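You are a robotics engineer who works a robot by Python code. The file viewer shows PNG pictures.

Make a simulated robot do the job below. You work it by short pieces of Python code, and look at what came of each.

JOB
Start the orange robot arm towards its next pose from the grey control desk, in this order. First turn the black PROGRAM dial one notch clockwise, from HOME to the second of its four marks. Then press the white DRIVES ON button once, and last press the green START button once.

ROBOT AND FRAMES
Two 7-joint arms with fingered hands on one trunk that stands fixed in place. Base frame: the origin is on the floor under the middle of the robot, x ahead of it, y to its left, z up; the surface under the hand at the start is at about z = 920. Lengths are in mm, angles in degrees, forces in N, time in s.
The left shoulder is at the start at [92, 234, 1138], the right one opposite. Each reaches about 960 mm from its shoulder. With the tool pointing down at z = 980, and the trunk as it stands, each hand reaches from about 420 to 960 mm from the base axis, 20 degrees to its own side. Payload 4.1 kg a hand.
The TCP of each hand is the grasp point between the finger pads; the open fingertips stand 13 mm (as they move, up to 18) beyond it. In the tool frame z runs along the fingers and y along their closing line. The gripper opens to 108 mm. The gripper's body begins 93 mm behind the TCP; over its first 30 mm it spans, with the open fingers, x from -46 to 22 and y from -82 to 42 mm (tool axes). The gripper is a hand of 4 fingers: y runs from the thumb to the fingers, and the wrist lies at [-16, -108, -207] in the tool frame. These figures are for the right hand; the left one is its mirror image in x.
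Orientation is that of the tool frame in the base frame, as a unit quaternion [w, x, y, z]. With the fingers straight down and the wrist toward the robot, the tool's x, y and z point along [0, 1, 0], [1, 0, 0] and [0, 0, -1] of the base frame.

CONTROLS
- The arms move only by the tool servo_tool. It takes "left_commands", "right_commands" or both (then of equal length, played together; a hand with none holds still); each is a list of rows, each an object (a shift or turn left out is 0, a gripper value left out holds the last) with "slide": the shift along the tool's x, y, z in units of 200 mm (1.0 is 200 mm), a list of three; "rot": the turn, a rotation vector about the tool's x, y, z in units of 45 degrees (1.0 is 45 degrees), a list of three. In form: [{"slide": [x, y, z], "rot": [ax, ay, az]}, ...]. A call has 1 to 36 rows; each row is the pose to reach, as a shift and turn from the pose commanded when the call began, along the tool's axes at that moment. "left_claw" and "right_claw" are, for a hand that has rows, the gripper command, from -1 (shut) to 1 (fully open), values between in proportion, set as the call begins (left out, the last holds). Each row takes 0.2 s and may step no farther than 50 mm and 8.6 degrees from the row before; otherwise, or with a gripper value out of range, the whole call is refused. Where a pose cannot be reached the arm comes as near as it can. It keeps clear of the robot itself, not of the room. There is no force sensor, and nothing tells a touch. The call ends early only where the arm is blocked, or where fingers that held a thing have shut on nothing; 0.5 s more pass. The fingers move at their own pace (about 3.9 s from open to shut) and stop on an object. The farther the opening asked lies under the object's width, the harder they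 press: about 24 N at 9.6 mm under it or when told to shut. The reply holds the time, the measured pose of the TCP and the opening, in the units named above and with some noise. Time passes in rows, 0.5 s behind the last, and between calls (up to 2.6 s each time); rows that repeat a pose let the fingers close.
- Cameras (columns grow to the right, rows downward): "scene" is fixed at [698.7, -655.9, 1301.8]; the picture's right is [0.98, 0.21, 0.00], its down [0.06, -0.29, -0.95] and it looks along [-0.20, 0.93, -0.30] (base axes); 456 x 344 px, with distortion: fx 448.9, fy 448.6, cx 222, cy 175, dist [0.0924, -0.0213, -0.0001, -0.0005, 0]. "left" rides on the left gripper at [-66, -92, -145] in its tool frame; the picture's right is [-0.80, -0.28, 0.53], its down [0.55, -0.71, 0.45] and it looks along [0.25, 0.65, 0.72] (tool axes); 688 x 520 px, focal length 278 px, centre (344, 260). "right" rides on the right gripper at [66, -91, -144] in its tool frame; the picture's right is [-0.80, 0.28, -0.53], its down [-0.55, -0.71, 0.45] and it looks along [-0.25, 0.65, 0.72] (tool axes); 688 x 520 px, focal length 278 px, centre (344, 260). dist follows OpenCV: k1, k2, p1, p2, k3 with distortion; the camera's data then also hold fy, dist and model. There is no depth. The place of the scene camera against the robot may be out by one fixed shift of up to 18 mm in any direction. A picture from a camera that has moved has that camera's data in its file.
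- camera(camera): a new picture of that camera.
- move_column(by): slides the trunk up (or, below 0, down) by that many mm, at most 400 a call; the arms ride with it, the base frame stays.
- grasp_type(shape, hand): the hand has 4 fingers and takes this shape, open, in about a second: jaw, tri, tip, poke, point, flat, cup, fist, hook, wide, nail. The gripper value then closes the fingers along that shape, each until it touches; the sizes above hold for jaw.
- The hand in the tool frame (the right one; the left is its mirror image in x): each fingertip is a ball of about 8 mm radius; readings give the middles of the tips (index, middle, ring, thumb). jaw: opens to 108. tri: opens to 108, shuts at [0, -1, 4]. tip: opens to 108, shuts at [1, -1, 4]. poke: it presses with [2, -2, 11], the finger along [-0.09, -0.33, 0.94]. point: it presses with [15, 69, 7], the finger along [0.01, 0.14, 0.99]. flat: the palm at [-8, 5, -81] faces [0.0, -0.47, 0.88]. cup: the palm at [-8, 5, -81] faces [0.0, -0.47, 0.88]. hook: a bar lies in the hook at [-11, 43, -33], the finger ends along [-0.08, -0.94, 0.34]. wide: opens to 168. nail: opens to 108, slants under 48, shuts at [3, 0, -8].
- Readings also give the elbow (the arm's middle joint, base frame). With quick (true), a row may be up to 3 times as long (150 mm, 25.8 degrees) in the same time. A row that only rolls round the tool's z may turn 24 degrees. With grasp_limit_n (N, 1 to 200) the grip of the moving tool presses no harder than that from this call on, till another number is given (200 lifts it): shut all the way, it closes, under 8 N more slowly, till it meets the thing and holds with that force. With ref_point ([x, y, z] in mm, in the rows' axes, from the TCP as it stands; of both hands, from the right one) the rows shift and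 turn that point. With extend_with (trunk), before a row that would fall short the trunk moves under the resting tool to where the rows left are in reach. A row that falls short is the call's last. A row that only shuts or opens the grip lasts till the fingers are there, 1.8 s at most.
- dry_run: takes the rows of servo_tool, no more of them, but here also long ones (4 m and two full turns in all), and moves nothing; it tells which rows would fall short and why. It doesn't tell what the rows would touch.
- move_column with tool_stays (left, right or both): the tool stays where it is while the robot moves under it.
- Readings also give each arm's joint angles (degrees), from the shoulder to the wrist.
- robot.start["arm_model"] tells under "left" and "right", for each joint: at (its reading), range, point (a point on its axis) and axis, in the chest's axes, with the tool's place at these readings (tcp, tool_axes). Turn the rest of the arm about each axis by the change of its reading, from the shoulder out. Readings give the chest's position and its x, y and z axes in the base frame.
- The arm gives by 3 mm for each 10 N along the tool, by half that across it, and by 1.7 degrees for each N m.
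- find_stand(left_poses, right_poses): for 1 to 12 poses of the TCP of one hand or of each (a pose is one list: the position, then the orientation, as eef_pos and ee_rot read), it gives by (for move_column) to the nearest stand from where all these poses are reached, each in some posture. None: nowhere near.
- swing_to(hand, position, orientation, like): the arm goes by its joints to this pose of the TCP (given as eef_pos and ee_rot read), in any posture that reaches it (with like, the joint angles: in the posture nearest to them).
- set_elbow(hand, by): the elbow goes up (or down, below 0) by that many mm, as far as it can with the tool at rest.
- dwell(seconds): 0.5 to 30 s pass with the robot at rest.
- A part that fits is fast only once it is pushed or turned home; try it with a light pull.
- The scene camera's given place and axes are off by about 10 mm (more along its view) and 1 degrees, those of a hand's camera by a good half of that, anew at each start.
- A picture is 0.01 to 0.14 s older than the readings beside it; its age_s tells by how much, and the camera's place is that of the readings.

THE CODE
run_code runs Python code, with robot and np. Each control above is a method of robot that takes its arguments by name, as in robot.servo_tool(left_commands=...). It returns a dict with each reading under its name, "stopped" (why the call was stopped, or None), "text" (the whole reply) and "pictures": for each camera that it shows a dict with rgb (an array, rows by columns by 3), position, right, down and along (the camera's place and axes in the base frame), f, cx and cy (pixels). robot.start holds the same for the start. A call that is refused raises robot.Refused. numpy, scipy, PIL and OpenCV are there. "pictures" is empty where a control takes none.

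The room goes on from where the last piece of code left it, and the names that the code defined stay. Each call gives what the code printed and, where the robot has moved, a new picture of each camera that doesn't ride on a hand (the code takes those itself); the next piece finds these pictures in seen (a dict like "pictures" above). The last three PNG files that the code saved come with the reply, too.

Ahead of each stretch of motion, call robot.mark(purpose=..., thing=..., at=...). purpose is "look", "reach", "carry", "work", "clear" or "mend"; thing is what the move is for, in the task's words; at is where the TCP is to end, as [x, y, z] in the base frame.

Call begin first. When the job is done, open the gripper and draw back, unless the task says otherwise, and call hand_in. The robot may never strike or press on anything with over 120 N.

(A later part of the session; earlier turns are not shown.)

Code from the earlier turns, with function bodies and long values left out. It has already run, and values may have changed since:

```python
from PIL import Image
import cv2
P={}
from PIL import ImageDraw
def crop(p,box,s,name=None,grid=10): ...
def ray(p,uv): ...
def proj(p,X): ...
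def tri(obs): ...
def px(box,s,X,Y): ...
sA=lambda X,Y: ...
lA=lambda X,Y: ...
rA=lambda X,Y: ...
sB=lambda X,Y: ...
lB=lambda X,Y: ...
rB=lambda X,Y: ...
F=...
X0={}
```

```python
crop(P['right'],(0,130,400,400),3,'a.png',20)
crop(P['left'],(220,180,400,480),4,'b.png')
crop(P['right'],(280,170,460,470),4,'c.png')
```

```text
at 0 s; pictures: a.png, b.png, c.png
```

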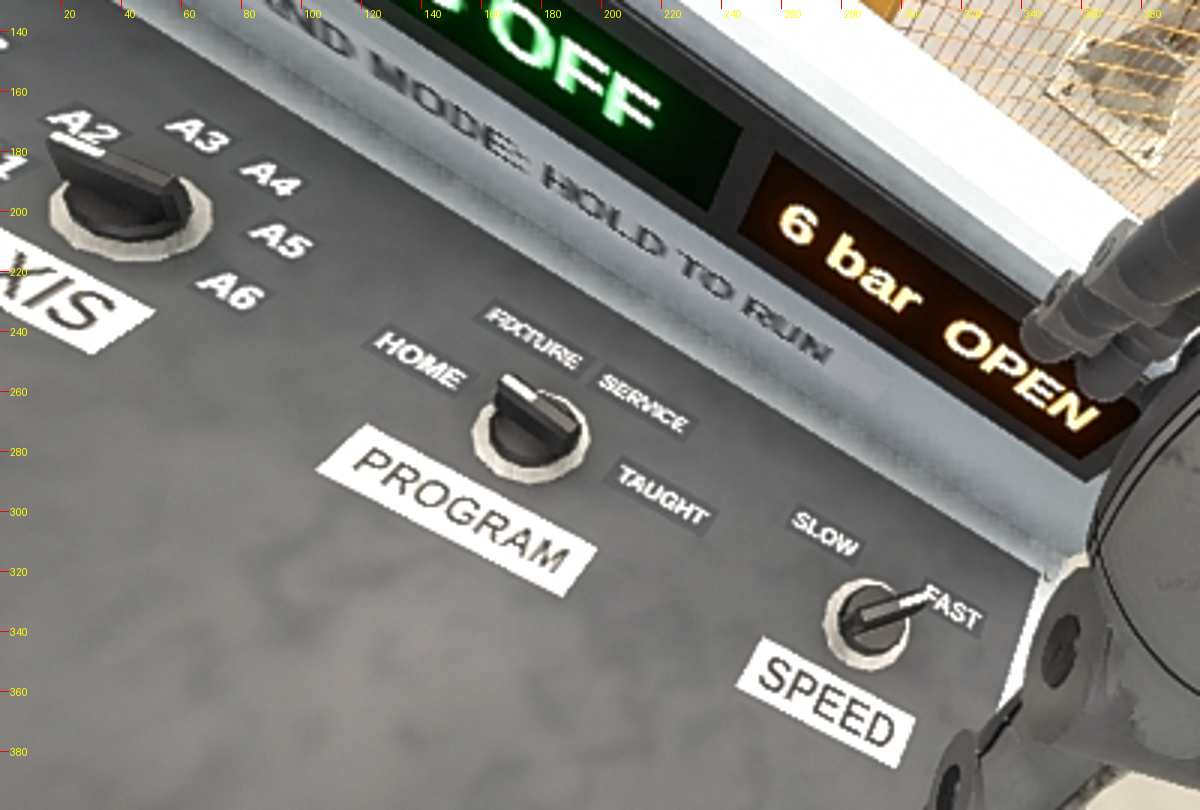

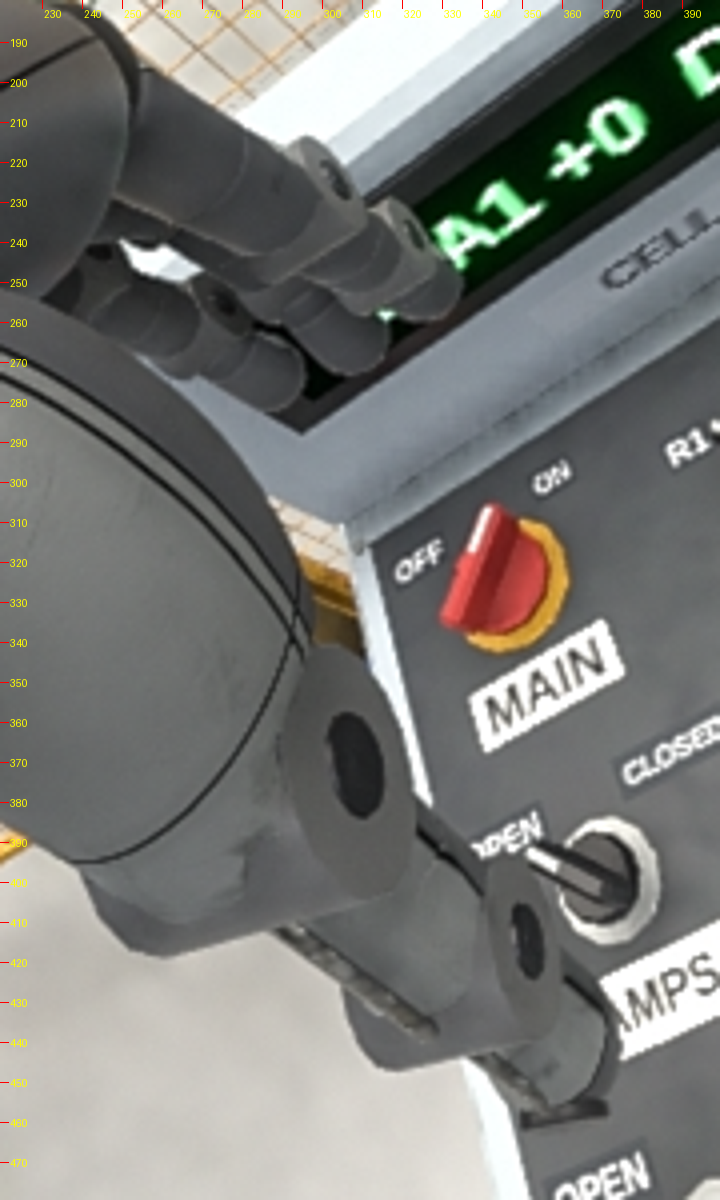

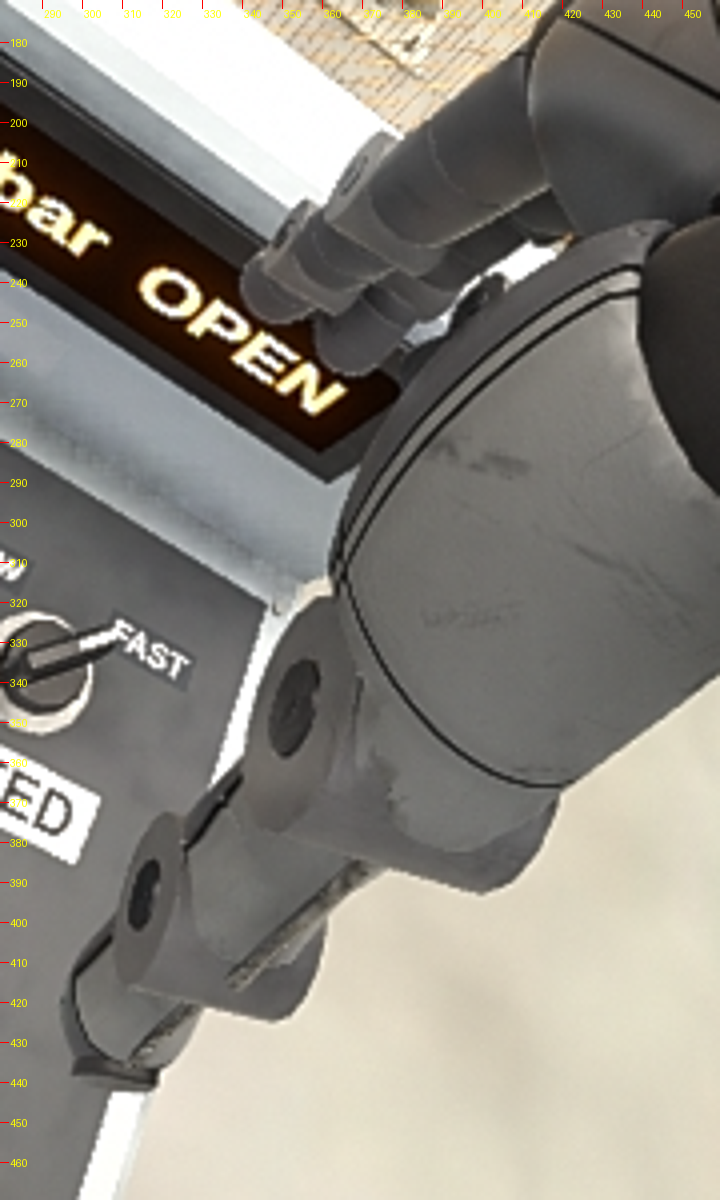

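```python
from scipy.spatial.transform import Rotation as Rot
from scipy.optimize import least_squares
def Rq(q): return Rot.from_quat([q[1],q[2],q[3],q[0]]).as_matrix()
def qR(R):
    q=Rot.from_matrix(R).as_quat(); return [q[3],q[0],q[1],q[2]]
S=robot.start
def tips(r,h):
    return np.array(r[h+'_eef_pos'])+np.array(r[h+'_fingertips'])@Rq(r[h+'_ee_rot']).T
sC=lambda X,Y:px((180,60),8,X,Y); sD=lambda X,Y:px((270,90),5,X,Y); lC=lambda X,Y:px((280,30),3,X,Y)
rC=lambda X,Y:px((0,130),3,X,Y); lD=lambda X,Y:px((220,180),4,X,Y); rD=lambda X,Y:px((280,170),4,X,Y)
F.update({
 'axis_TR':dict(scene=sD(200,807),left=lC(730,676),right=rC(157,312)),
 'axis_BR':dict(scene=sD(126,801),left=lC(767,714),right=rC(93,355)),
 'axis_TL':dict(scene=sD(210,716),left=lC(590,757)),
 'axis_BL':dict(scene=sD(143,711),left=lC(622,796)),
 'rob_TR':dict(scene=sD(213,670),left=lC(513,801)),
 'rob_BR':dict(scene=sD(146,666),left=lC(538,840)),
 'rob_TL':dict(scene=sD(220,588),left=lC(363,887)),
 'rob_BL':dict(scene=sD(159,585),left=lC(384,928)),
 'main_TR':dict(scene=sD(250,548),left=lC(275,914)),
 'main_BR':dict(scene=sD(191,545),left=lC(290,953)),
 'gd_TR':dict(scene=sD(707,572),left=lC(836,88),right=rC(743,128)),
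 'gd_BR':dict(scene=sD(684,775),left=lC(834,208),right=rC(708,211)),
 'od_TL':dict(scene=sD(719,597),left=lC(875,60),right=rC(776,150)),
 'od_BL':dict(scene=sD(694,805),left=lC(868,186),right=rC(738,231)),
})
tl,tr=tips(S,'left'),tips(S,'right')
known=[('left',P['left'],tl[0],lD(423,282),1),('left',P['left'],tl[1],lD(349,337),1),('left',P['left'],tl[2],lD(267,373),1),('left',P['left'],tl[3],lD(557,1040),3),
       ('right',P['right'],tr[0],rD(280,285),1),('right',P['right'],tr[1],rD(354,338),1),('right',P['right'],tr[3],rD(128,1000),3),
       ('scene',P['scene'],tr[3],sC(163,527),1),('scene',P['scene'],tr[2],sC(1095,570),1.5),('scene',P['scene'],tl[3],sC(432,100),1)]
for c,p,X,uv,s in known: print(c,(proj(p,X)-uv).round(1))
OBS=[(k,c,P[c],uv,0.5 if k not in('bar_end','ring','minus') else 2) for k,o in F.items() for c,uv in o.items()]
def corr(p,d):
    B=np.array([p['right'],p['down'],p['along']]).T
    q=dict(p); q['position']=np.array(p['position'])+B@d[:3]
    B2=B@Rot.from_rotvec(np.radians(d[3:6])).as_matrix()
    q['right'],q['down'],q['along']=B2.T
    return q
cams=['scene','left','right']
def isflat(k): return k.split('_')[0] in('prog','start','dr','res','axis','rob','main','speed','jm','jp','teach')
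def BA(OBS,known,verbose=True):
    names=sorted({o[0] for o in OBS})
    x0=[np.zeros(18),[925.]]
    for n in names:
        ob=[(o[2],o[3]) for o in OBS if o[0]==n]
        if len(ob)>1: x0.append(tri(ob)[0])
        else:
            o,d=ray(*ob[0]); x0.append(o+d*(925-o[2])/d[2])
    x0=np.concatenate(x0)
    def un(x): return {c:x[6*i:6*i+6] for i,c in enumerate(cams)},x[18],{n:x[19+3*i:22+3*i] for i,n in enumerate(names)}
    def res(x):
        D,z,X=un(x); r=[]; cache={}
        def cp(c,p):
            if id(p) not in cache: cache[id(p)]=corr(p,D[c])
            return cache[id(p)]
        for k,c,p,uv,s in OBS: r+=list((proj(cp(c,p),X[k])-uv)/s)
        for c,p,Xk,uv,s in known: r+=list((proj(cp(c,p),Xk)-uv)/s)
        for n in names:
            if isflat(n): r.append((X[n][2]-z)/0.3)
        r+=list(D['scene']/[12,12,15,.8,.8,.8])+list(D['left']/[4,4,4,.5,.5,.5])+list(D['right']/[4,4,4,.5,.5,.5])
        return np.array(r)
    s=least_squares(res,x0,loss='soft_l1')
    D,z,X=un(s.x)
    if verbose:
        print('cost',s.cost,'z',z)
        for c in cams: print(c,D[c].round(2))
        for n in names: print(n,X[n].round(1))
        for c,p,Xk,uv,_ in known: print(c,(proj(corr(p,D[c]),Xk)-uv).round(1))
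    return D,z,X
D,zd,X=BA(OBS,known)
```

```text
left [ 7.6 -1.5]
left [ 6.8 -3.7]
left [ 7.4 -1.5]
left [  7.7 -12.8]
right [6.4 5.5]
right [7.3 4.2]
right [12.4  2.5]
scene [-0.3  5.2]
scene [5.5 9.5]
scene [-1.7  3.8]
cost 16.741420139057144 z 921.6761005074928
scene [  6.07   5.48 -20.29  -0.36  -0.76   0.59]
left [ 3.94 -1.35  6.73  0.15  0.17 -0.42]
right [5.53 4.11 4.83 0.13 0.02 0.1 ]
axis_BL [670.7 146.2 921.7]
axis_BR [670.8  70.8 921.6]
axis_TL [696.8 146.8 921.7]
axis_TR [696.8  70.6 921.7]
bar_end [727.3 -89.6 956.1]
blue [528.7 248.5 933.5]
dr_BL [478.4 206.6 921.6]
dr_BR [479.  129.6 921.7]
dr_TL [504.9 206.4 921.7]
dr_TR [505.  130.2 921.7]
gd_BR [ 824.8  -80.1 1022.2]
gd_TR [ 824.8  -79.7 1080.3]
green [ 529.4 -151.   933.7]
main_BR [683.4 339.8 921.7]
main_TR [709.1 339.8 921.6]
mark_in [729.8 -67.8 958.8]
mark_out [731.6 -51.2 958.6]
minus [528.8  88.5 935.3]
od_BL [ 824.9  -96.  1021.4]
od_TL [ 825.   -95.8 1080.1]
prog_BL [670.3 -15.5 921.6]
prog_BR [ 670.9 -126.8  921.6]
prog_TL [698.1 -15.6 921.7]
prog_TR [ 698.  -126.5  921.7]
res_BL [478.4 286.5 921.7]
res_TL [504.9 286.8 921.7]
ring [728.5 -70.8 922.9]
rob_BL [670.3 284.6 921.6]
rob_BR [671.  191.9 921.7]
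rob_TL [696.7 285.3 921.6]
rob_TR [696.7 191.5 921.7]
start_BL [ 479.3 -113.3  921.7]
start_TL [ 505.8 -113.1  921.7]
start_TR [ 505.6 -189.7  921.7]
white [528.8 168.7 933.6]
yellow [529.  -71.  933.3]
left [1.3 0.5]
left [-0.1 -1.6]
left [-0.2  0.9]
left [-1.4 -0.6]
right [-0.6  0.5]
right [ 0.9 -0.5]
right [0.6 0.8]
scene [ 0.4 -0.6]
scene [0.4 1.5]
scene [0.1 0.2]
at 0 s; pictures: none, as the robot has not moved
```

```python
C={c:corr(P[c],D[c]) for c in cams}
def onz(p,uv,z):
    o,d=ray(p,uv); return o+d*(z-o[2])/d[2]
def onx(p,uv,x):
    o,d=ray(p,uv); return o+d*(x-o[0])/d[0]
def ony(p,uv,y):
    o,d=ray(p,uv); return o+d*(y-o[1])/d[1]
dial=np.array([729.2,-71.0])
for n,uv in dict(HOME=rA(320,242),FIX=rA(625,182),SERV=rA(914,355),TAUGHT=rA(964,601)).items():
    Q=onz(C['right'],uv,zd); d=Q[:2]-dial
    print(n,Q.round(1),np.degrees(np.arctan2(d[1],d[0])).round(1),np.linalg.norm(d).round(1))
print('bar', [onz(C['right'],u,958.5).round(1) for u in (rA(541,284),rA(628,341),rA(733,420))], [onz(C['left'],u,958.5).round(1) for u in (lA(470,371),lA(582,316),lA(728,248))])
print('near end', [ony(C['scene'],u,-91).round(1) for u in (sA(455,350),sA(525,350),sA(460,462),sA(522,462))])
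print('disc', [ony(C['scene'],u,-71).round(1) for u in (sA(368,405),sA(623,430),sA(317,445),sA(665,485))])
print('display top',[onx(C['scene'],u,826).round(1) for u in (sD(532,100),sD(930,770))])
def Ryaw(a,tilt=0):
    R0=np.array([[0,1,0],[1,0,0],[0,0,-1.]]).T
    return Rot.from_euler('z',a,degrees=True).as_matrix()@R0@Rot.from_euler('x',tilt,degrees=True).as_matrix()
for h in ['left','right']:
    print(h,robot.find_stand(**{h+'_poses':[[729,-71,955]+qR(Ryaw(a)) for a in (-7,-35,-67)]})['text'])
def rows_from(p0,R0,poses):
    return [dict(slide=(R0.T@(np.array(p)-p0)/200).tolist(),rot=(np.degrees(Rot.from_matrix(R0.T@R).as_rotvec())/45).tolist()) for p,R in poses]
for h in ['left','right']:
    p0=np.array(S[h+'_eef_pos']);R0=Rq(S[h+'_ee_rot'])
    r=robot.dry_run(**{h+'_commands':rows_from(p0,R0,[([729,-71,1010],Ryaw(-7))]+[([729,-71,955],Ryaw(a)) for a in (-7,-35,-67)])})
    print(h,r['text'])
```

```text
HOME [734.5 -11.4 921.7] 85.0 59.8
FIX [774.4 -39.7 921.7] 34.7 55.0
SERV [ 774.3 -100.   921.7] -32.8 53.6
TAUGHT [ 735.7 -135.1  921.7] -84.2 64.4
bar [array([731.2, -51.4, 958.5]), array([730.2, -67.5, 958.5]), array([727.4, -88.4, 958.5])] [array([731.9, -51.2, 958.5]), array([729.7, -68.1, 958.5]), array([726.4, -88.7, 958.5])]
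near end [array([722.8, -91. , 953.9]), array([732.3, -91. , 955.1]), array([724.3, -91. , 935.9]), array([732.8, -91. , 937.1])]
disc [array([711.2, -71. , 931.1]), array([747.5, -71. , 931.9]), array([704.1, -71. , 923.4]), array([753.9, -71. , 923.6])]
display top [array([ 826. ,  446.5, 1115.8]), array([ 826. , -274.5, 1119. ])]
left by: 0.0
right by: 0.0
left every row is in reach
left fingertips at the last pose, as now bent (base frame): [[744.0, -131.0, 953.0], [761.0, -124.0, 953.0], [778.0, -117.0, 957.0], [711.0, -12.0, 955.0]]
right every row is in reach
right fingertips at the last pose, as now bent (base frame): [[761.0, -124.0, 951.0], [744.0, -132.0, 951.0], [727.0, -139.0, 955.0], [698.0, -18.0, 953.0]]
at 0 s; pictures: scene
```

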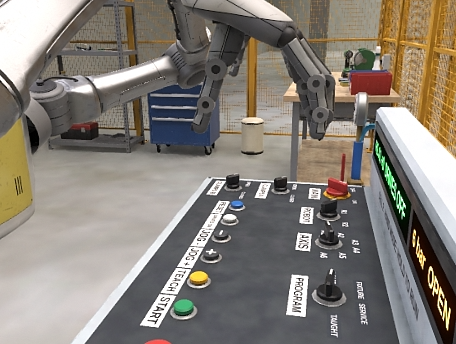

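```python
cmd={'p':np.array(S['left_eef_pos'],float),'R':Rq(S['left_ee_rot'])}
def ease(t): return t*t*(3-2*t)
def slerp(R0,R1,s): return R0@Rot.from_rotvec(s*Rot.from_matrix(R0.T@R1).as_rotvec()).as_matrix()
def bez(pts,s):
    pts=[np.array(p,float) for p in pts]
    while len(pts)>1: pts=[a*(1-s)+b*s for a,b in zip(pts[:-1],pts[1:])]
    return pts[0]
def path(ctrl,R1,n,p0=None,R0=None):
    p0=cmd['p'] if p0 is None else p0; R0=cmd['R'] if R0 is None else R0
    ss=np.linspace(0,1,400); Q=np.array([bez([p0]+list(ctrl),s) for s in ss])
    L=np.r_[0,np.cumsum(np.linalg.norm(np.diff(Q,axis=0),axis=1))]
    out=[]
    for i in range(1,n+1):
        e=ease(i/n); s=np.interp(e*L[-1],L,ss) if L[-1]>1e-6 else e
        out.append((bez([p0]+list(ctrl),s),slerp(R0,R1,e)))
    return out
def go(poses,**kw):
    r=robot.servo_tool(left_commands=rows_from(cmd['p'],cmd['R'],poses),**kw)
    if r['stopped'] is None: cmd['p'],cmd['R']=np.array(poses[-1][0],float),poses[-1][1]
    else: cmd['p'],cmd['R']=np.array(r['left_eef_pos'],float),Rq(r['left_ee_rot'])
    show(r); return r
def yaw(r):
    y=Rq(r['left_ee_rot'])[:,1]; return np.degrees(np.arctan2(y[1],y[0]))
def show(r):
    print('t',r['t'],'stopped',r['stopped'],'pos',r['left_eef_pos'],'yaw',round(yaw(r),1),'z',Rq(r['left_ee_rot'])[:,2].round(3),'w',r['left_width'],'\n tips',r['left_fingertips'],'\n joints',r['left_joint angles'],'elbow',r['left_elbow'],'chest',r['chest position'])
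def snap():
    out={}
    for c in cams:
        r=robot.camera(camera=c); out[c]=r['pictures'][c]
    return out
ps=path([[690,20,1110],[729,-71,1050],[729,-71,1000]],Ryaw(-7.3),15)
print(robot.dry_run(left_commands=rows_from(cmd['p'],cmd['R'],ps))['text'])
robot.mark(purpose='reach',thing='black PROGRAM dial',at=[729,-71,1000])
r1=go(ps,left_claw=-0.25)
P1=snap()
Image.fromarray(P1['left']['rgb']).resize((1376,1040),Image.LANCZOS).save('a.png')
Image.fromarray(P1['right']['rgb']).resize((1376,1040),Image.LANCZOS).save('b.png')
crop(P1['scene'],(250,170,410,330),7,'c.png')
```

```text
every row is in reach
left fingertips at the last pose, as now bent (base frame): [[787.0, -88.0, 998.0], [791.0, -69.0, 998.0], [793.0, -51.0, 1002.0], [668.0, -56.0, 1000.0]]
t 4.5 stopped None pos [728.7, -70.8, 1001.4] yaw -7.5 z [-0.002 -0.004 -1.   ] w 41.3 
 tips [[-8.5, 28.3, 4.4], [9.8, 28.8, 3.6], [27.6, 29.8, 0.9], [1.6, -27.9, 3.2]] 
 joints [86.3, 25.5, -64.9, 88.5, 53.6, -85.2, 70.9] elbow [475.8, 260.5, 1133.5] chest [5.3, -0.9, 1114.8]
at 4 s; pictures: scene, a.png, b.png, c.png
```

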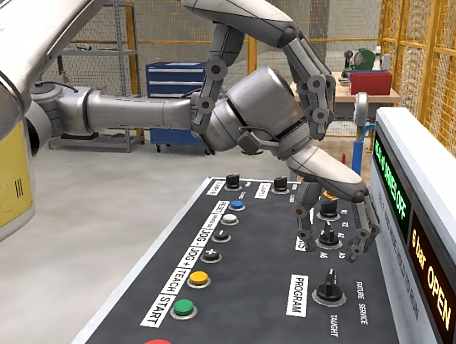

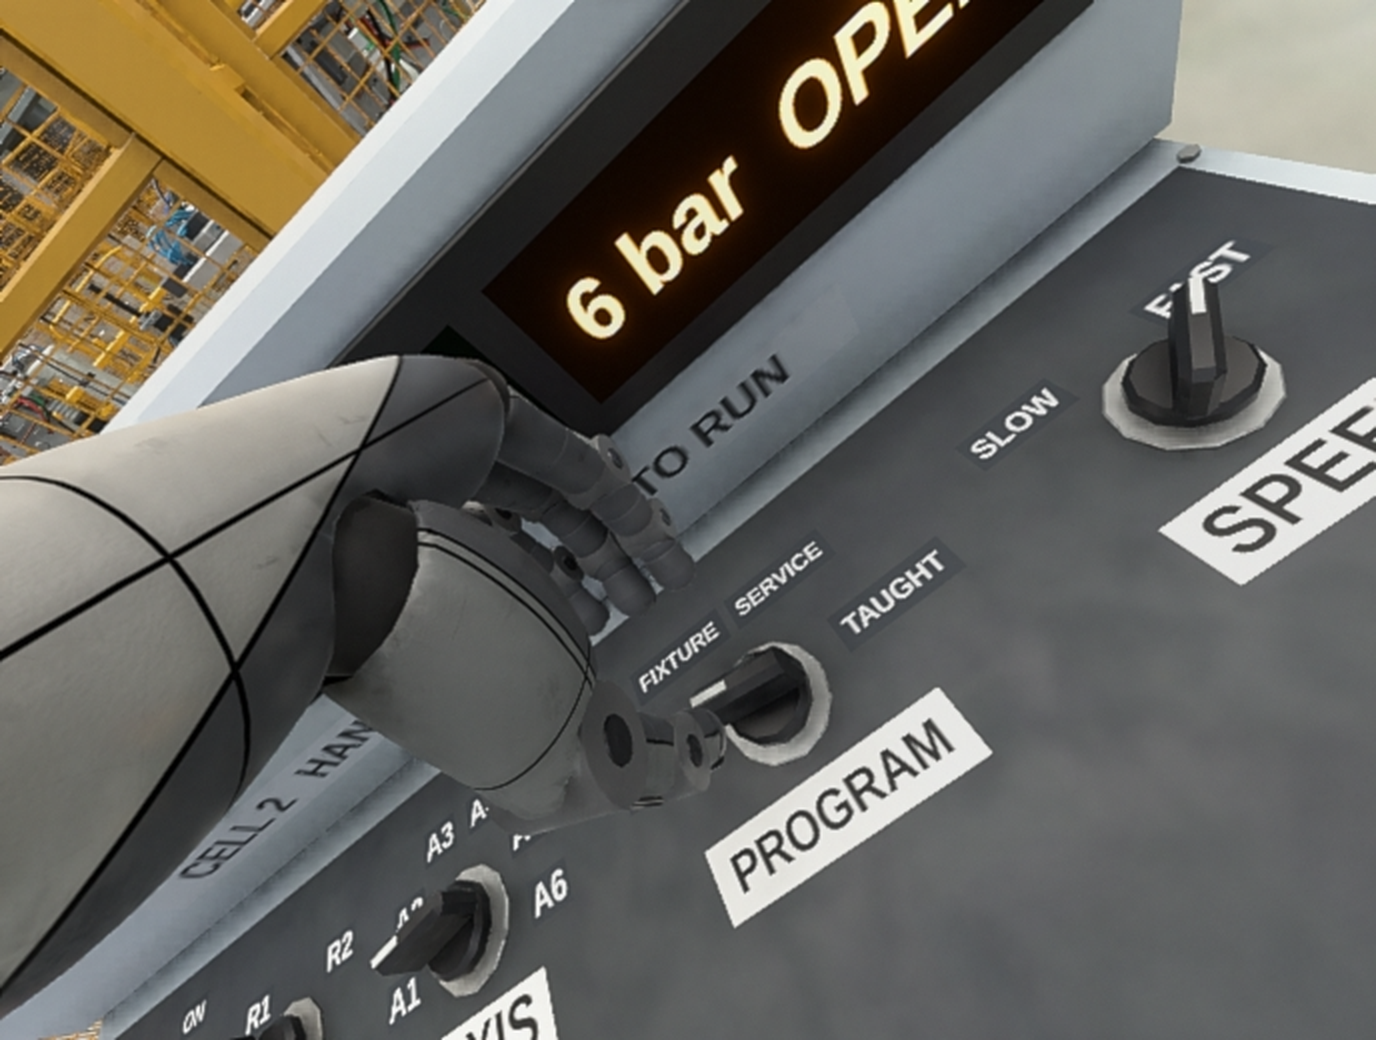

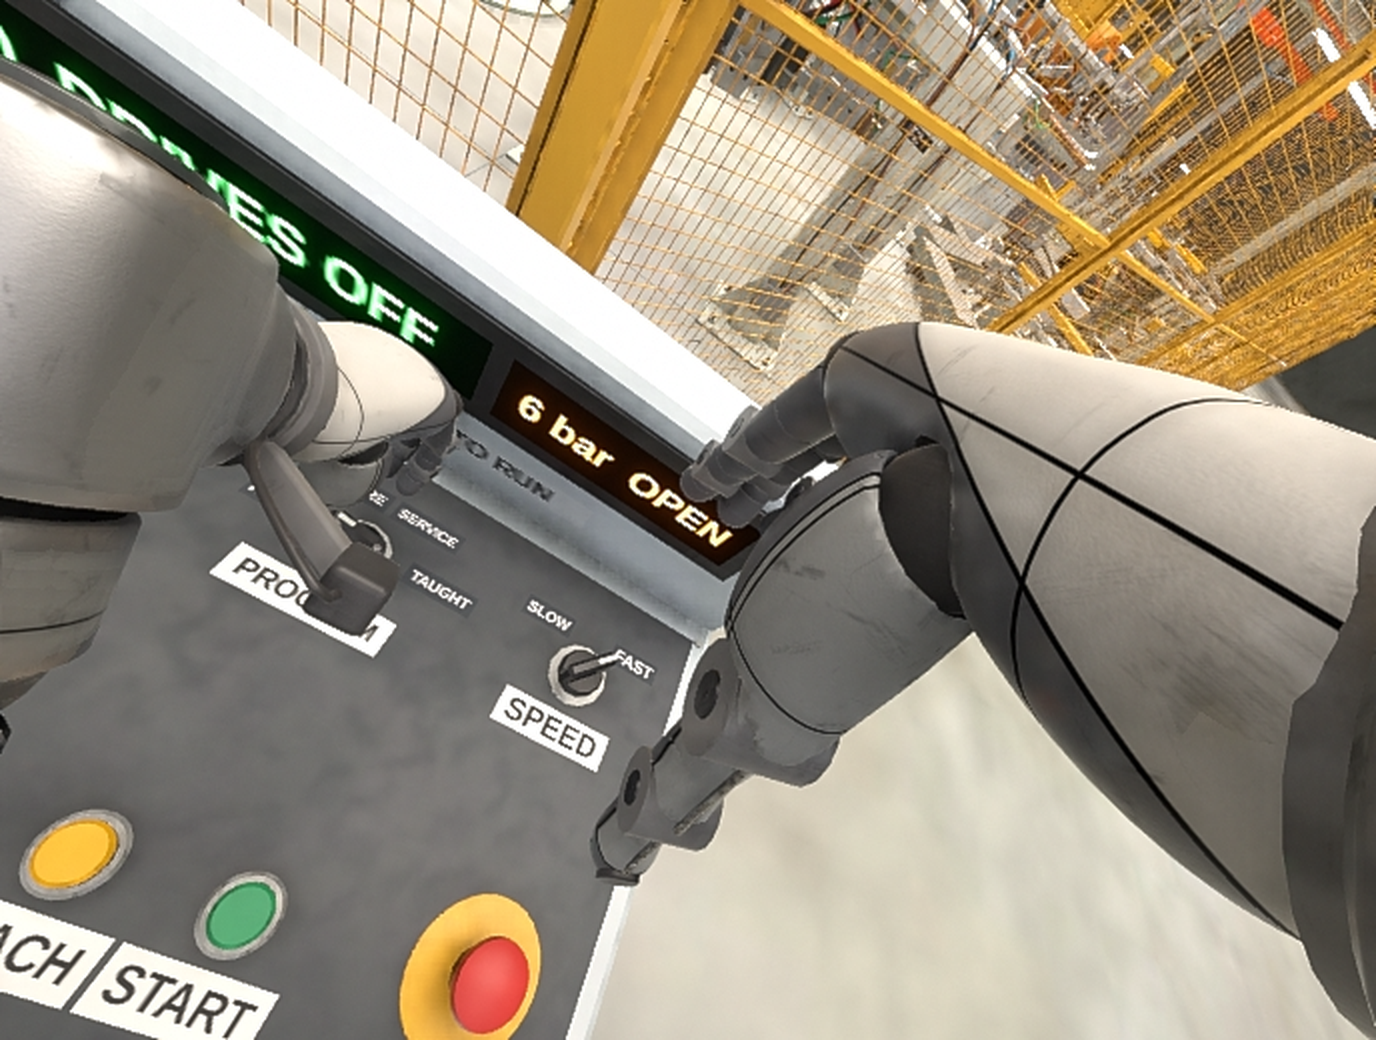

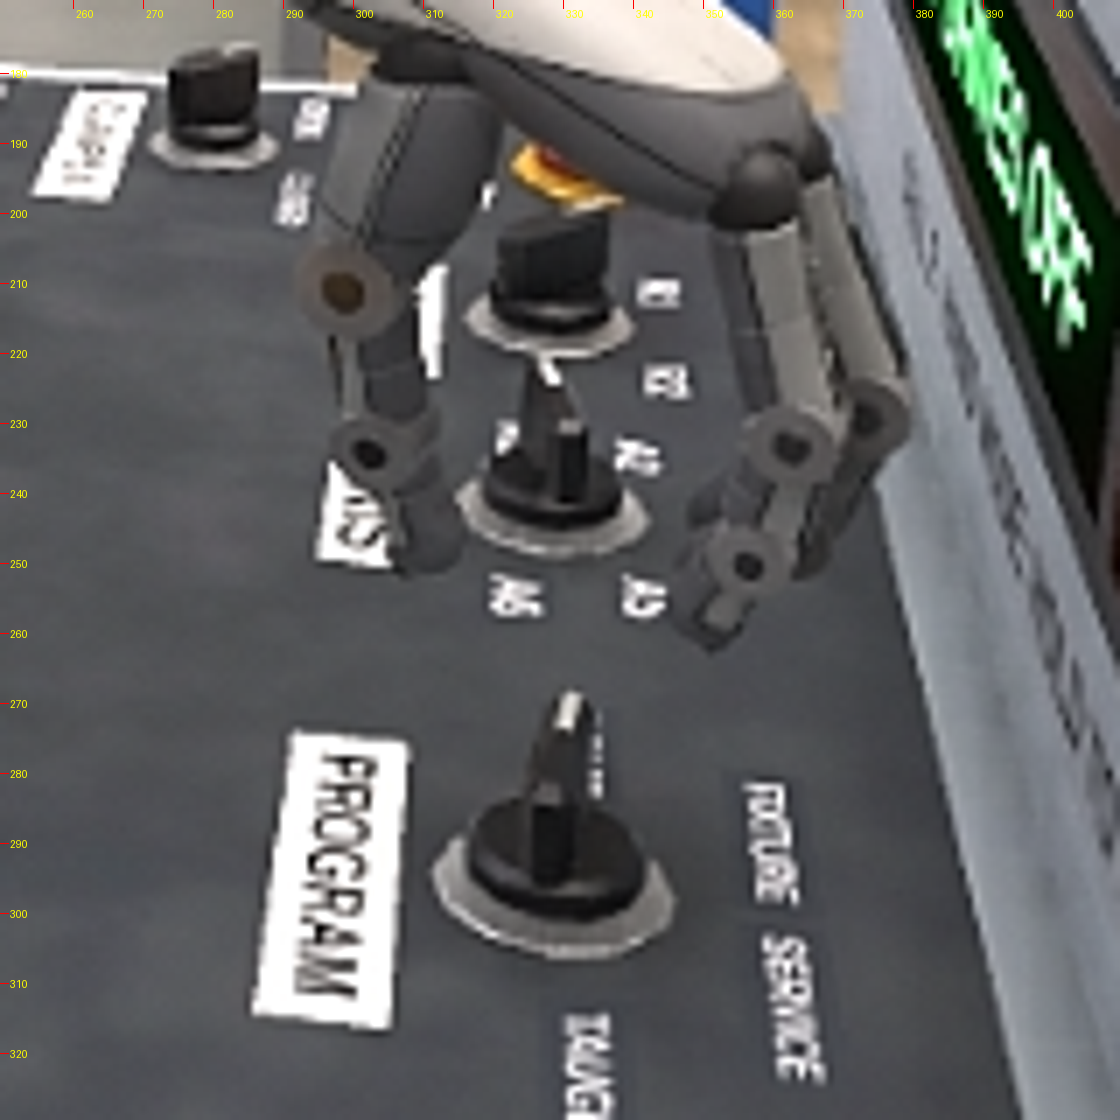

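```python
f2=lambda X,Y:px((0,0),2,X,Y); sE=lambda X,Y:px((250,170),7,X,Y)
new=dict(prog_TL=f2(705,851),prog_BL=f2(735,927),prog_TR=f2(939,687),prog_BR=f2(992,751),mark_in=f2(724,684),mark_out=f2(692,700),od_TL=f2(483,291),od_BL=f2(601,403),gd_TR=f2(447,325),axis_TR=f2(545,967))
c1=corr(P1['left'],D['left'])
for k,uv in new.items(): print(k,(proj(c1,X[k])-uv).round(1))
OBS+=[(k,'left',P1['left'],uv,0.6) for k,uv in new.items()]
t1=tips(r1,'left')
known+=[('scene',P1['scene'],t1[3],sE(426,535),1),('scene',P1['scene'],t1[0],sE(709,603),1),('left',P1['left'],t1[0],f2(672,569),1),('left',P1['left'],t1[1],f2(633,593),1),('right',P1['right'],t1[0],f2(408,483),1)]
D,zd,X=BA(OBS,known)
def overlay(p,box,s,polys,name,gamma=0.6):
    q=dict(p); q['rgb']=(255*(p['rgb']/255.)**gamma).astype(np.uint8)
    im=crop(q,box,s); d=ImageDraw.Draw(im)
    for pts,col in polys:
        uv=[tuple((proj(p,Q)-box[:2]+0.5)*s) for Q in pts]
        d.line(uv,fill=col)
    im.save(name)
def circ(c,r,z): return [[c[0]+r*np.cos(a),c[1]+r*np.sin(a),z] for a in np.linspace(0,2*np.pi,40)]
def bar(c,a,z,L=20,w=4.5):
    u=np.array([np.cos(np.radians(a)),np.sin(np.radians(a))]);v=np.array([-u[1],u[0]])
    return [list(np.array(c)+i*L*u+j*w*v)+[z] for i,j in((1,1),(1,-1),(-1,-1),(-1,1),(1,1))]
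dial=np.array([729.2,-71.])
pol=[(circ(dial,25,zd+1),'red'),(circ(dial,18,934),'cyan'),(bar(dial,82.5,956),'yellow')]
overlay(corr(P1['left'],D['left']),(320,300,440,400),9,pol,'a.png')
overlay(corr(P1['scene'],D['scene']),(295,255,365,315),14,pol,'b.png')
overlay(corr(P['right'],D['right']),(140,240,215,300),14,pol,'c.png')
```

```text
prog_TL [-1.7 -1.7]
prog_BL [-1.3  0.2]
prog_TR [-1.4 -2.5]
prog_BR [ 0.8 -0.7]
mark_in [ 0.  -2.2]
mark_out [-1.9  1. ]
od_TL [-1.  -1.5]
od_BL [-0.6 -1.5]
gd_TR [-0.5 -1.2]
axis_TR [-0.3 -1.9]
cost 30.235227583850886 z 920.9038900730153
scene [  5.57   6.11 -20.83  -0.35  -0.71   0.65]
left [ 3.7  -2.43  7.26  0.05  0.22 -0.3 ]
right [ 5.76  3.82  5.48  0.03 -0.03  0.11]
axis_BL [671.1 146.2 920.9]
axis_BR [670.9  70.8 920.9]
axis_TL [697.2 146.8 920.9]
axis_TR [696.8  70.9 921. ]
bar_end [727.4 -89.8 955.3]
blue [529.  248.8 932.8]
dr_BL [478.6 206.9 920.9]
dr_BR [479.1 129.7 920.9]
dr_TL [505.1 206.6 920.9]
dr_TR [505.2 130.3 920.9]
gd_BR [ 825.   -80.3 1021.3]
gd_TR [ 825.1  -80.  1079.6]
green [ 529.2 -151.1  933. ]
main_BR [684.  340.1 920.9]
main_TR [709.7 340.1 920.9]
mark_in [729.7 -67.6 958.3]
mark_out [732.1 -51.8 957.5]
minus [529.   88.5 934.6]
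od_BL [ 825.1  -96.2 1020.5]
od_TL [ 825.4  -96.1 1079.2]
prog_BL [670.7 -15.8 920.8]
prog_BR [ 671.2 -126.7  920.9]
prog_TL [697.9 -15.7 920.9]
prog_TR [ 697.6 -126.5  920.9]
res_BL [478.6 287.  920.9]
res_TL [505.2 287.3 920.9]
ring [728.6 -70.9 922. ]
rob_BL [670.8 284.9 920.9]
rob_BR [671.5 192.  920.9]
rob_TL [697.3 285.5 920.9]
rob_TR [697.2 191.6 920.9]
start_BL [ 479.1 -113.3  920.9]
start_TL [ 505.7 -113.1  920.9]
start_TR [ 505.4 -189.8  920.9]
white [529.  168.9 932.9]
yellow [528.9 -71.  932.6]
left [1.3 1.5]
left [-0.1 -0.6]
left [-0.2  2. ]
left [-0.8  1.6]
right [-0.6  0.3]
right [ 1.  -0.6]
right [0.3 1.4]
scene [ 0.5 -1.1]
scene [0.4 0.9]
scene [-0.2  0. ]
scene [0.9 0.3]
scene [-0.   0.7]
left [ 0.5 -0.8]
left [-1.4 -0.1]
right [0.8 0.9]
at 4 s; pictures: a.png, b.png, c.png
```

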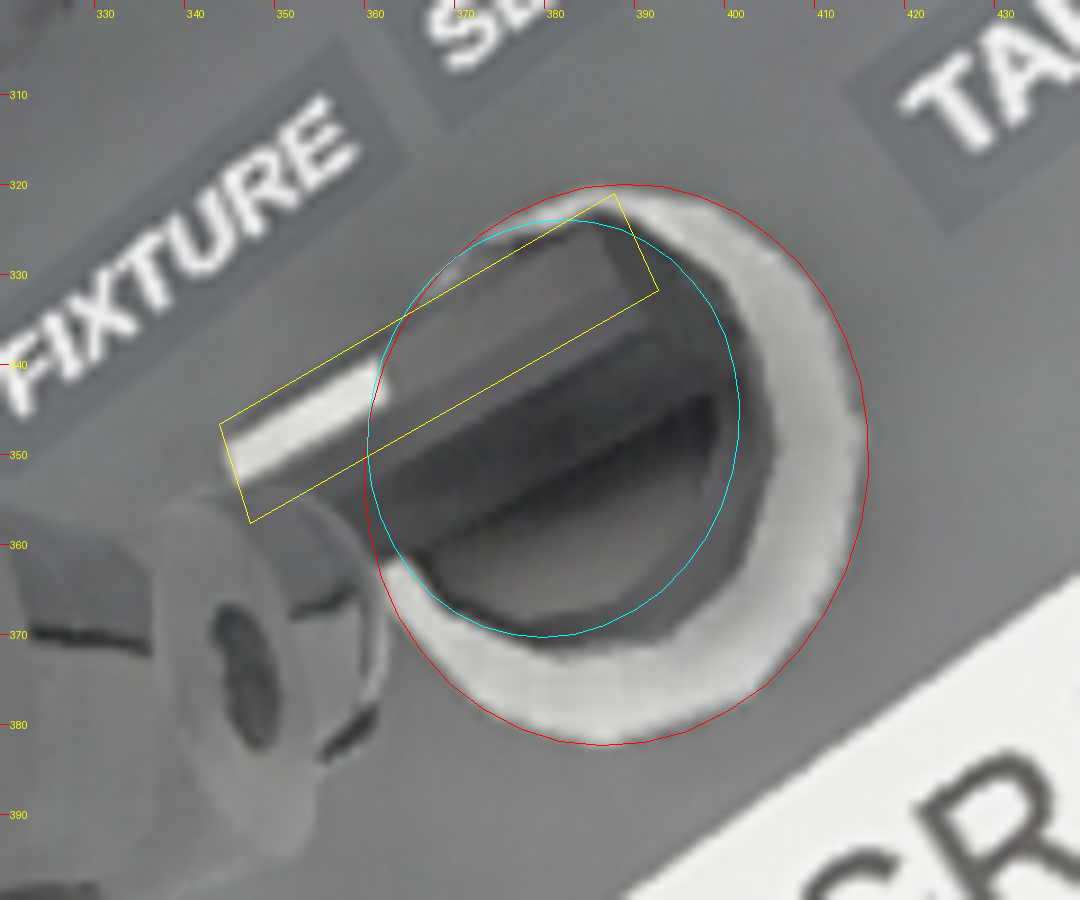

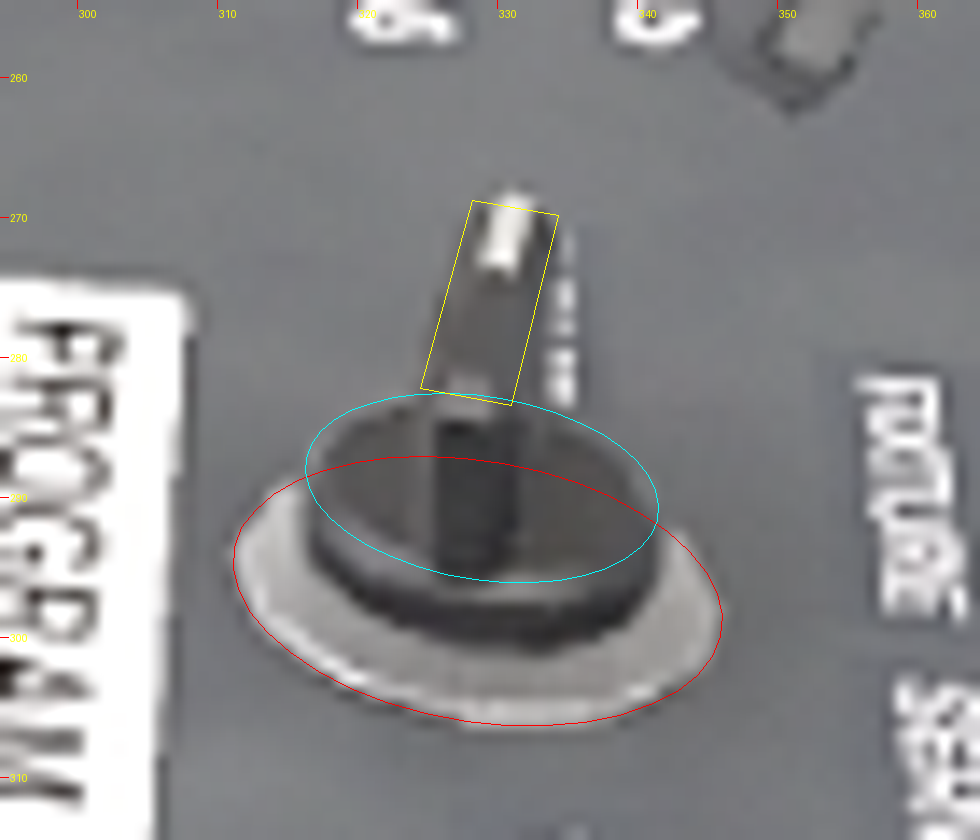

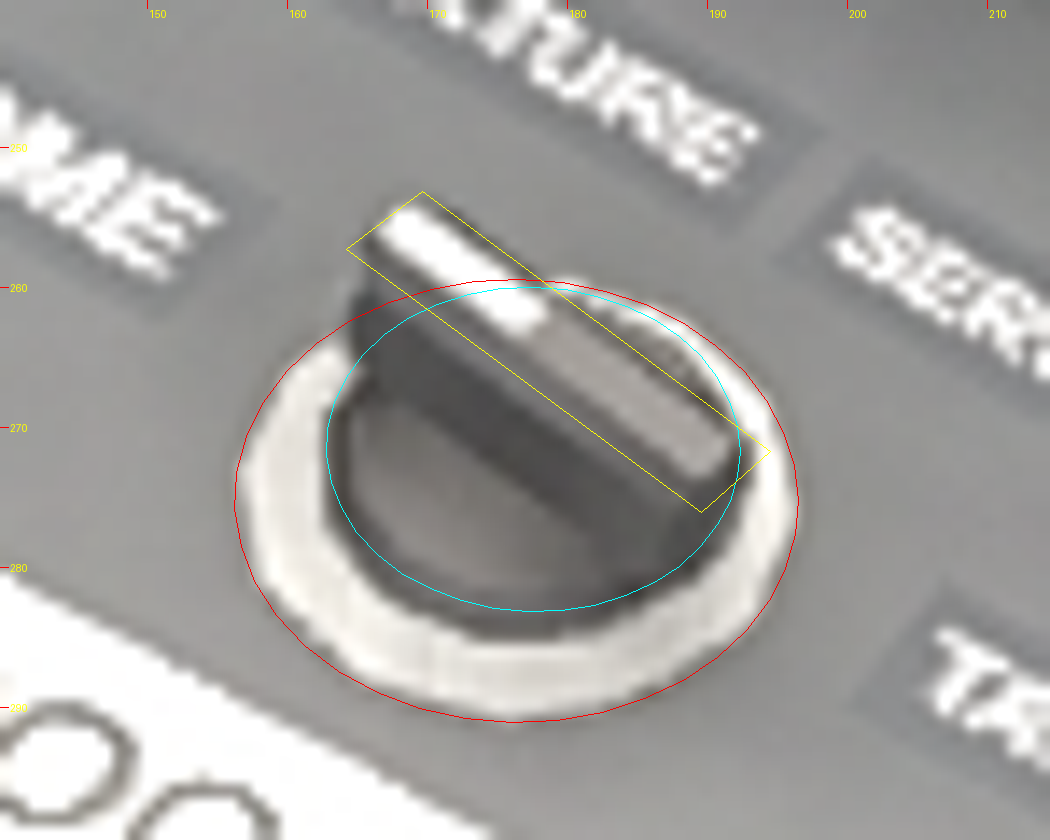

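```python
robot.mark(purpose='reach',thing='black PROGRAM dial',at=[729,-71,949])
G=np.array([729.2,-71.1,948.5])
r=go(path([G],Ryaw(-7.3),5),left_claw=-0.55)
r2=go([(G,cmd['R'])],left_claw=-1)
P2=snap()
overlay(corr(P2['left'],D['left']),(270,240,440,400),6,pol,'a.png')
overlay(corr(P2['scene'],D['scene']),(280,225,380,315),10,[],'b.png')
print(tips(r2,'left').round(1))
```

```text
t 6.0 stopped None pos [729.2, -71.2, 950.4] yaw -7.7 z [-0.002 -0.004 -1.   ] w 25.1 
 tips [[-8.7, 19.0, 4.1], [9.9, 18.3, 3.7], [27.3, 21.1, -0.2], [1.6, -19.3, 2.2]] 
 joints [82.0, 24.4, -67.1, 88.6, 49.2, -82.5, 72.2] elbow [471.5, 264.2, 1097.2] chest [5.4, -1.0, 1114.8]
t 7.7 stopped None pos [729.4, -70.8, 950.4] yaw -7.7 z [-0.002 -0.004 -1.   ] w 7.5 
 tips [[-8.7, 10.9, 3.7], [10.7, 11.4, 4.0], [28.9, 5.6, 0.0], [-1.3, -11.3, 2.5]] 
 joints [82.0, 24.4, -67.1, 88.7, 49.2, -82.5, 72.2] elbow [474.8, 262.9, 1098.2] chest [5.5, -0.8, 1114.8]
[[739.  -80.9 946.7]
 [742.1 -61.7 946.3]
 [738.8 -42.9 950.3]
 [718.  -70.6 947.9]]
at 8 s; pictures: scene, a.png, b.png
```

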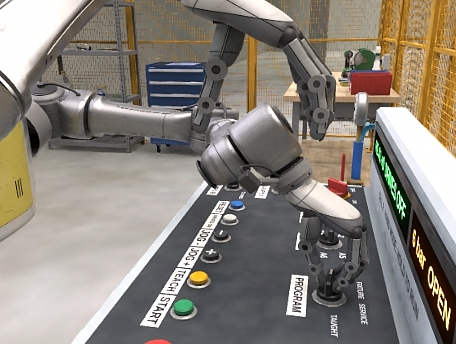

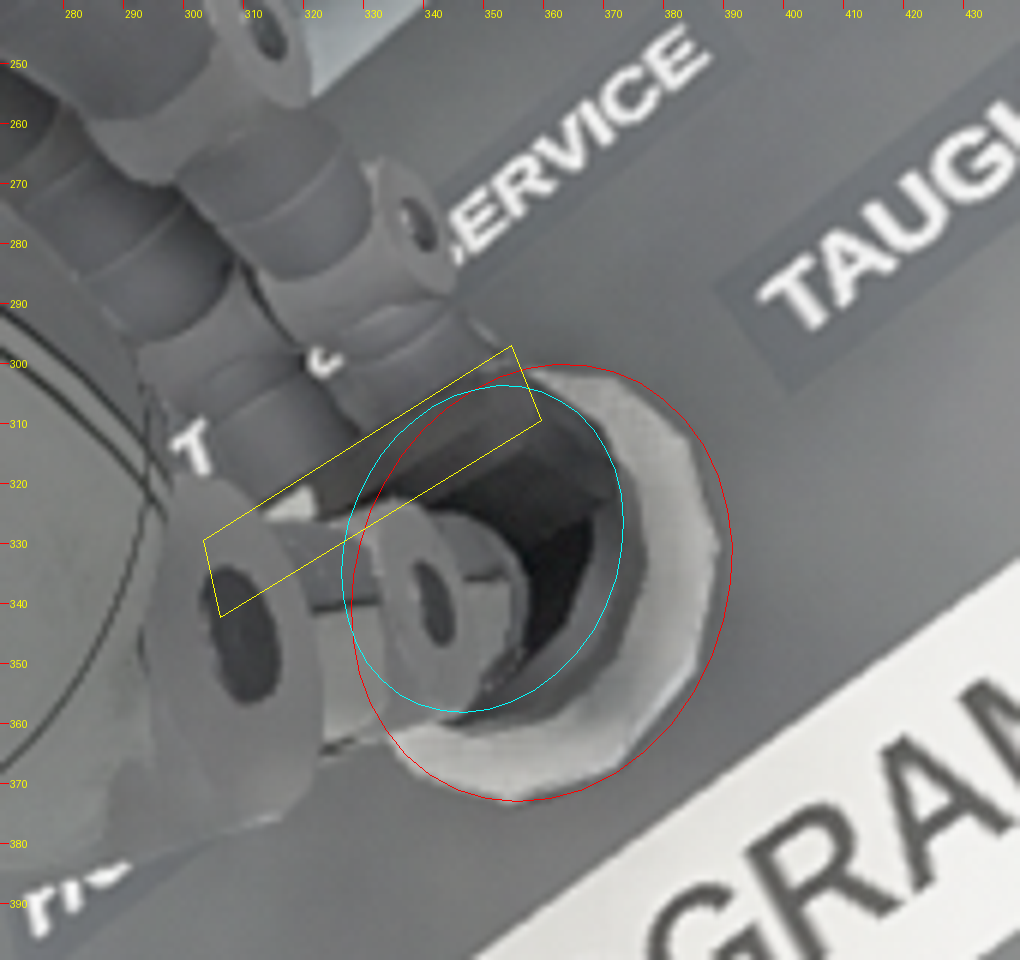

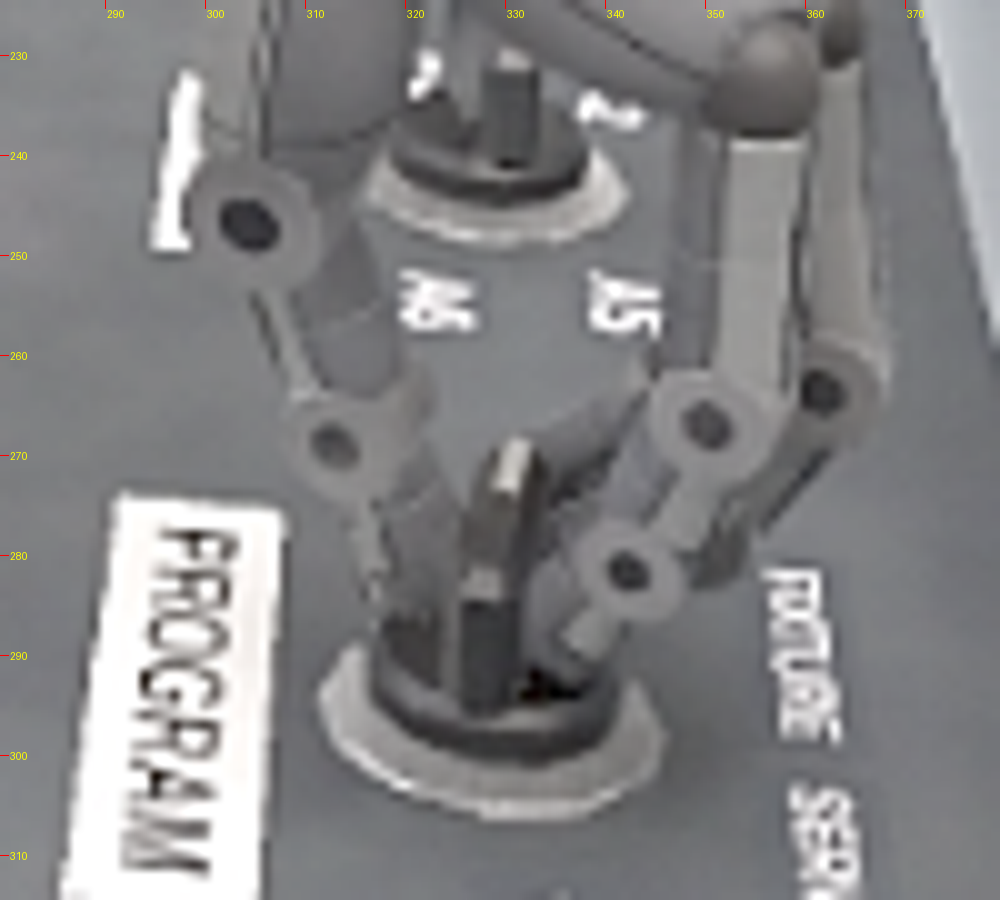

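```python
ps=path([G],Ryaw(-62.5),10)
print(robot.dry_run(left_commands=rows_from(cmd['p'],cmd['R'],ps))['text'])
robot.mark(purpose='work',thing='black PROGRAM dial',at=[729,-71,949])
r3=go(ps)
P3=snap()
pol=[(circ(dial,25,zd+1),'red'),(bar(dial,27.5,956),'yellow')]
overlay(corr(P3['left'],D['left']),(270,240,440,400),6,pol,'a.png')
overlay(corr(P3['scene'],D['scene']),(280,225,380,315),10,pol,'b.png')
Image.fromarray(P3['right']['rgb']).resize((1376,1040),Image.LANCZOS).save('c.png')
print(tips(r3,'left').round(1))
```

```text
every row is in reach
left fingertips at the last pose, as now bent (base frame): [[725.0, -85.0, 946.0], [742.0, -76.0, 946.0], [756.0, -64.0, 950.0], [722.0, -62.0, 947.0]]
t 10.2 stopped None pos [729.6, -70.9, 949.9] yaw -62.9 z [ 0.    -0.002 -1.   ] w 6.4 
 tips [[-6.6, 10.6, 3.6], [10.7, 11.4, 4.0], [28.0, 4.9, -1.4], [-0.6, -10.3, 2.3]] 
 joints [81.1, 29.0, -61.0, 81.6, 80.8, -62.2, 4.3] elbow [470.1, 295.3, 1107.3] chest [6.6, -1.1, 1115.4]
[[728.5 -83.3 946.3]
 [744.3 -76.2 945.9]
 [756.8 -62.5 951.3]
 [724.4 -62.  947.6]]
at 10 s; pictures: scene, a.png, b.png, c.png
```

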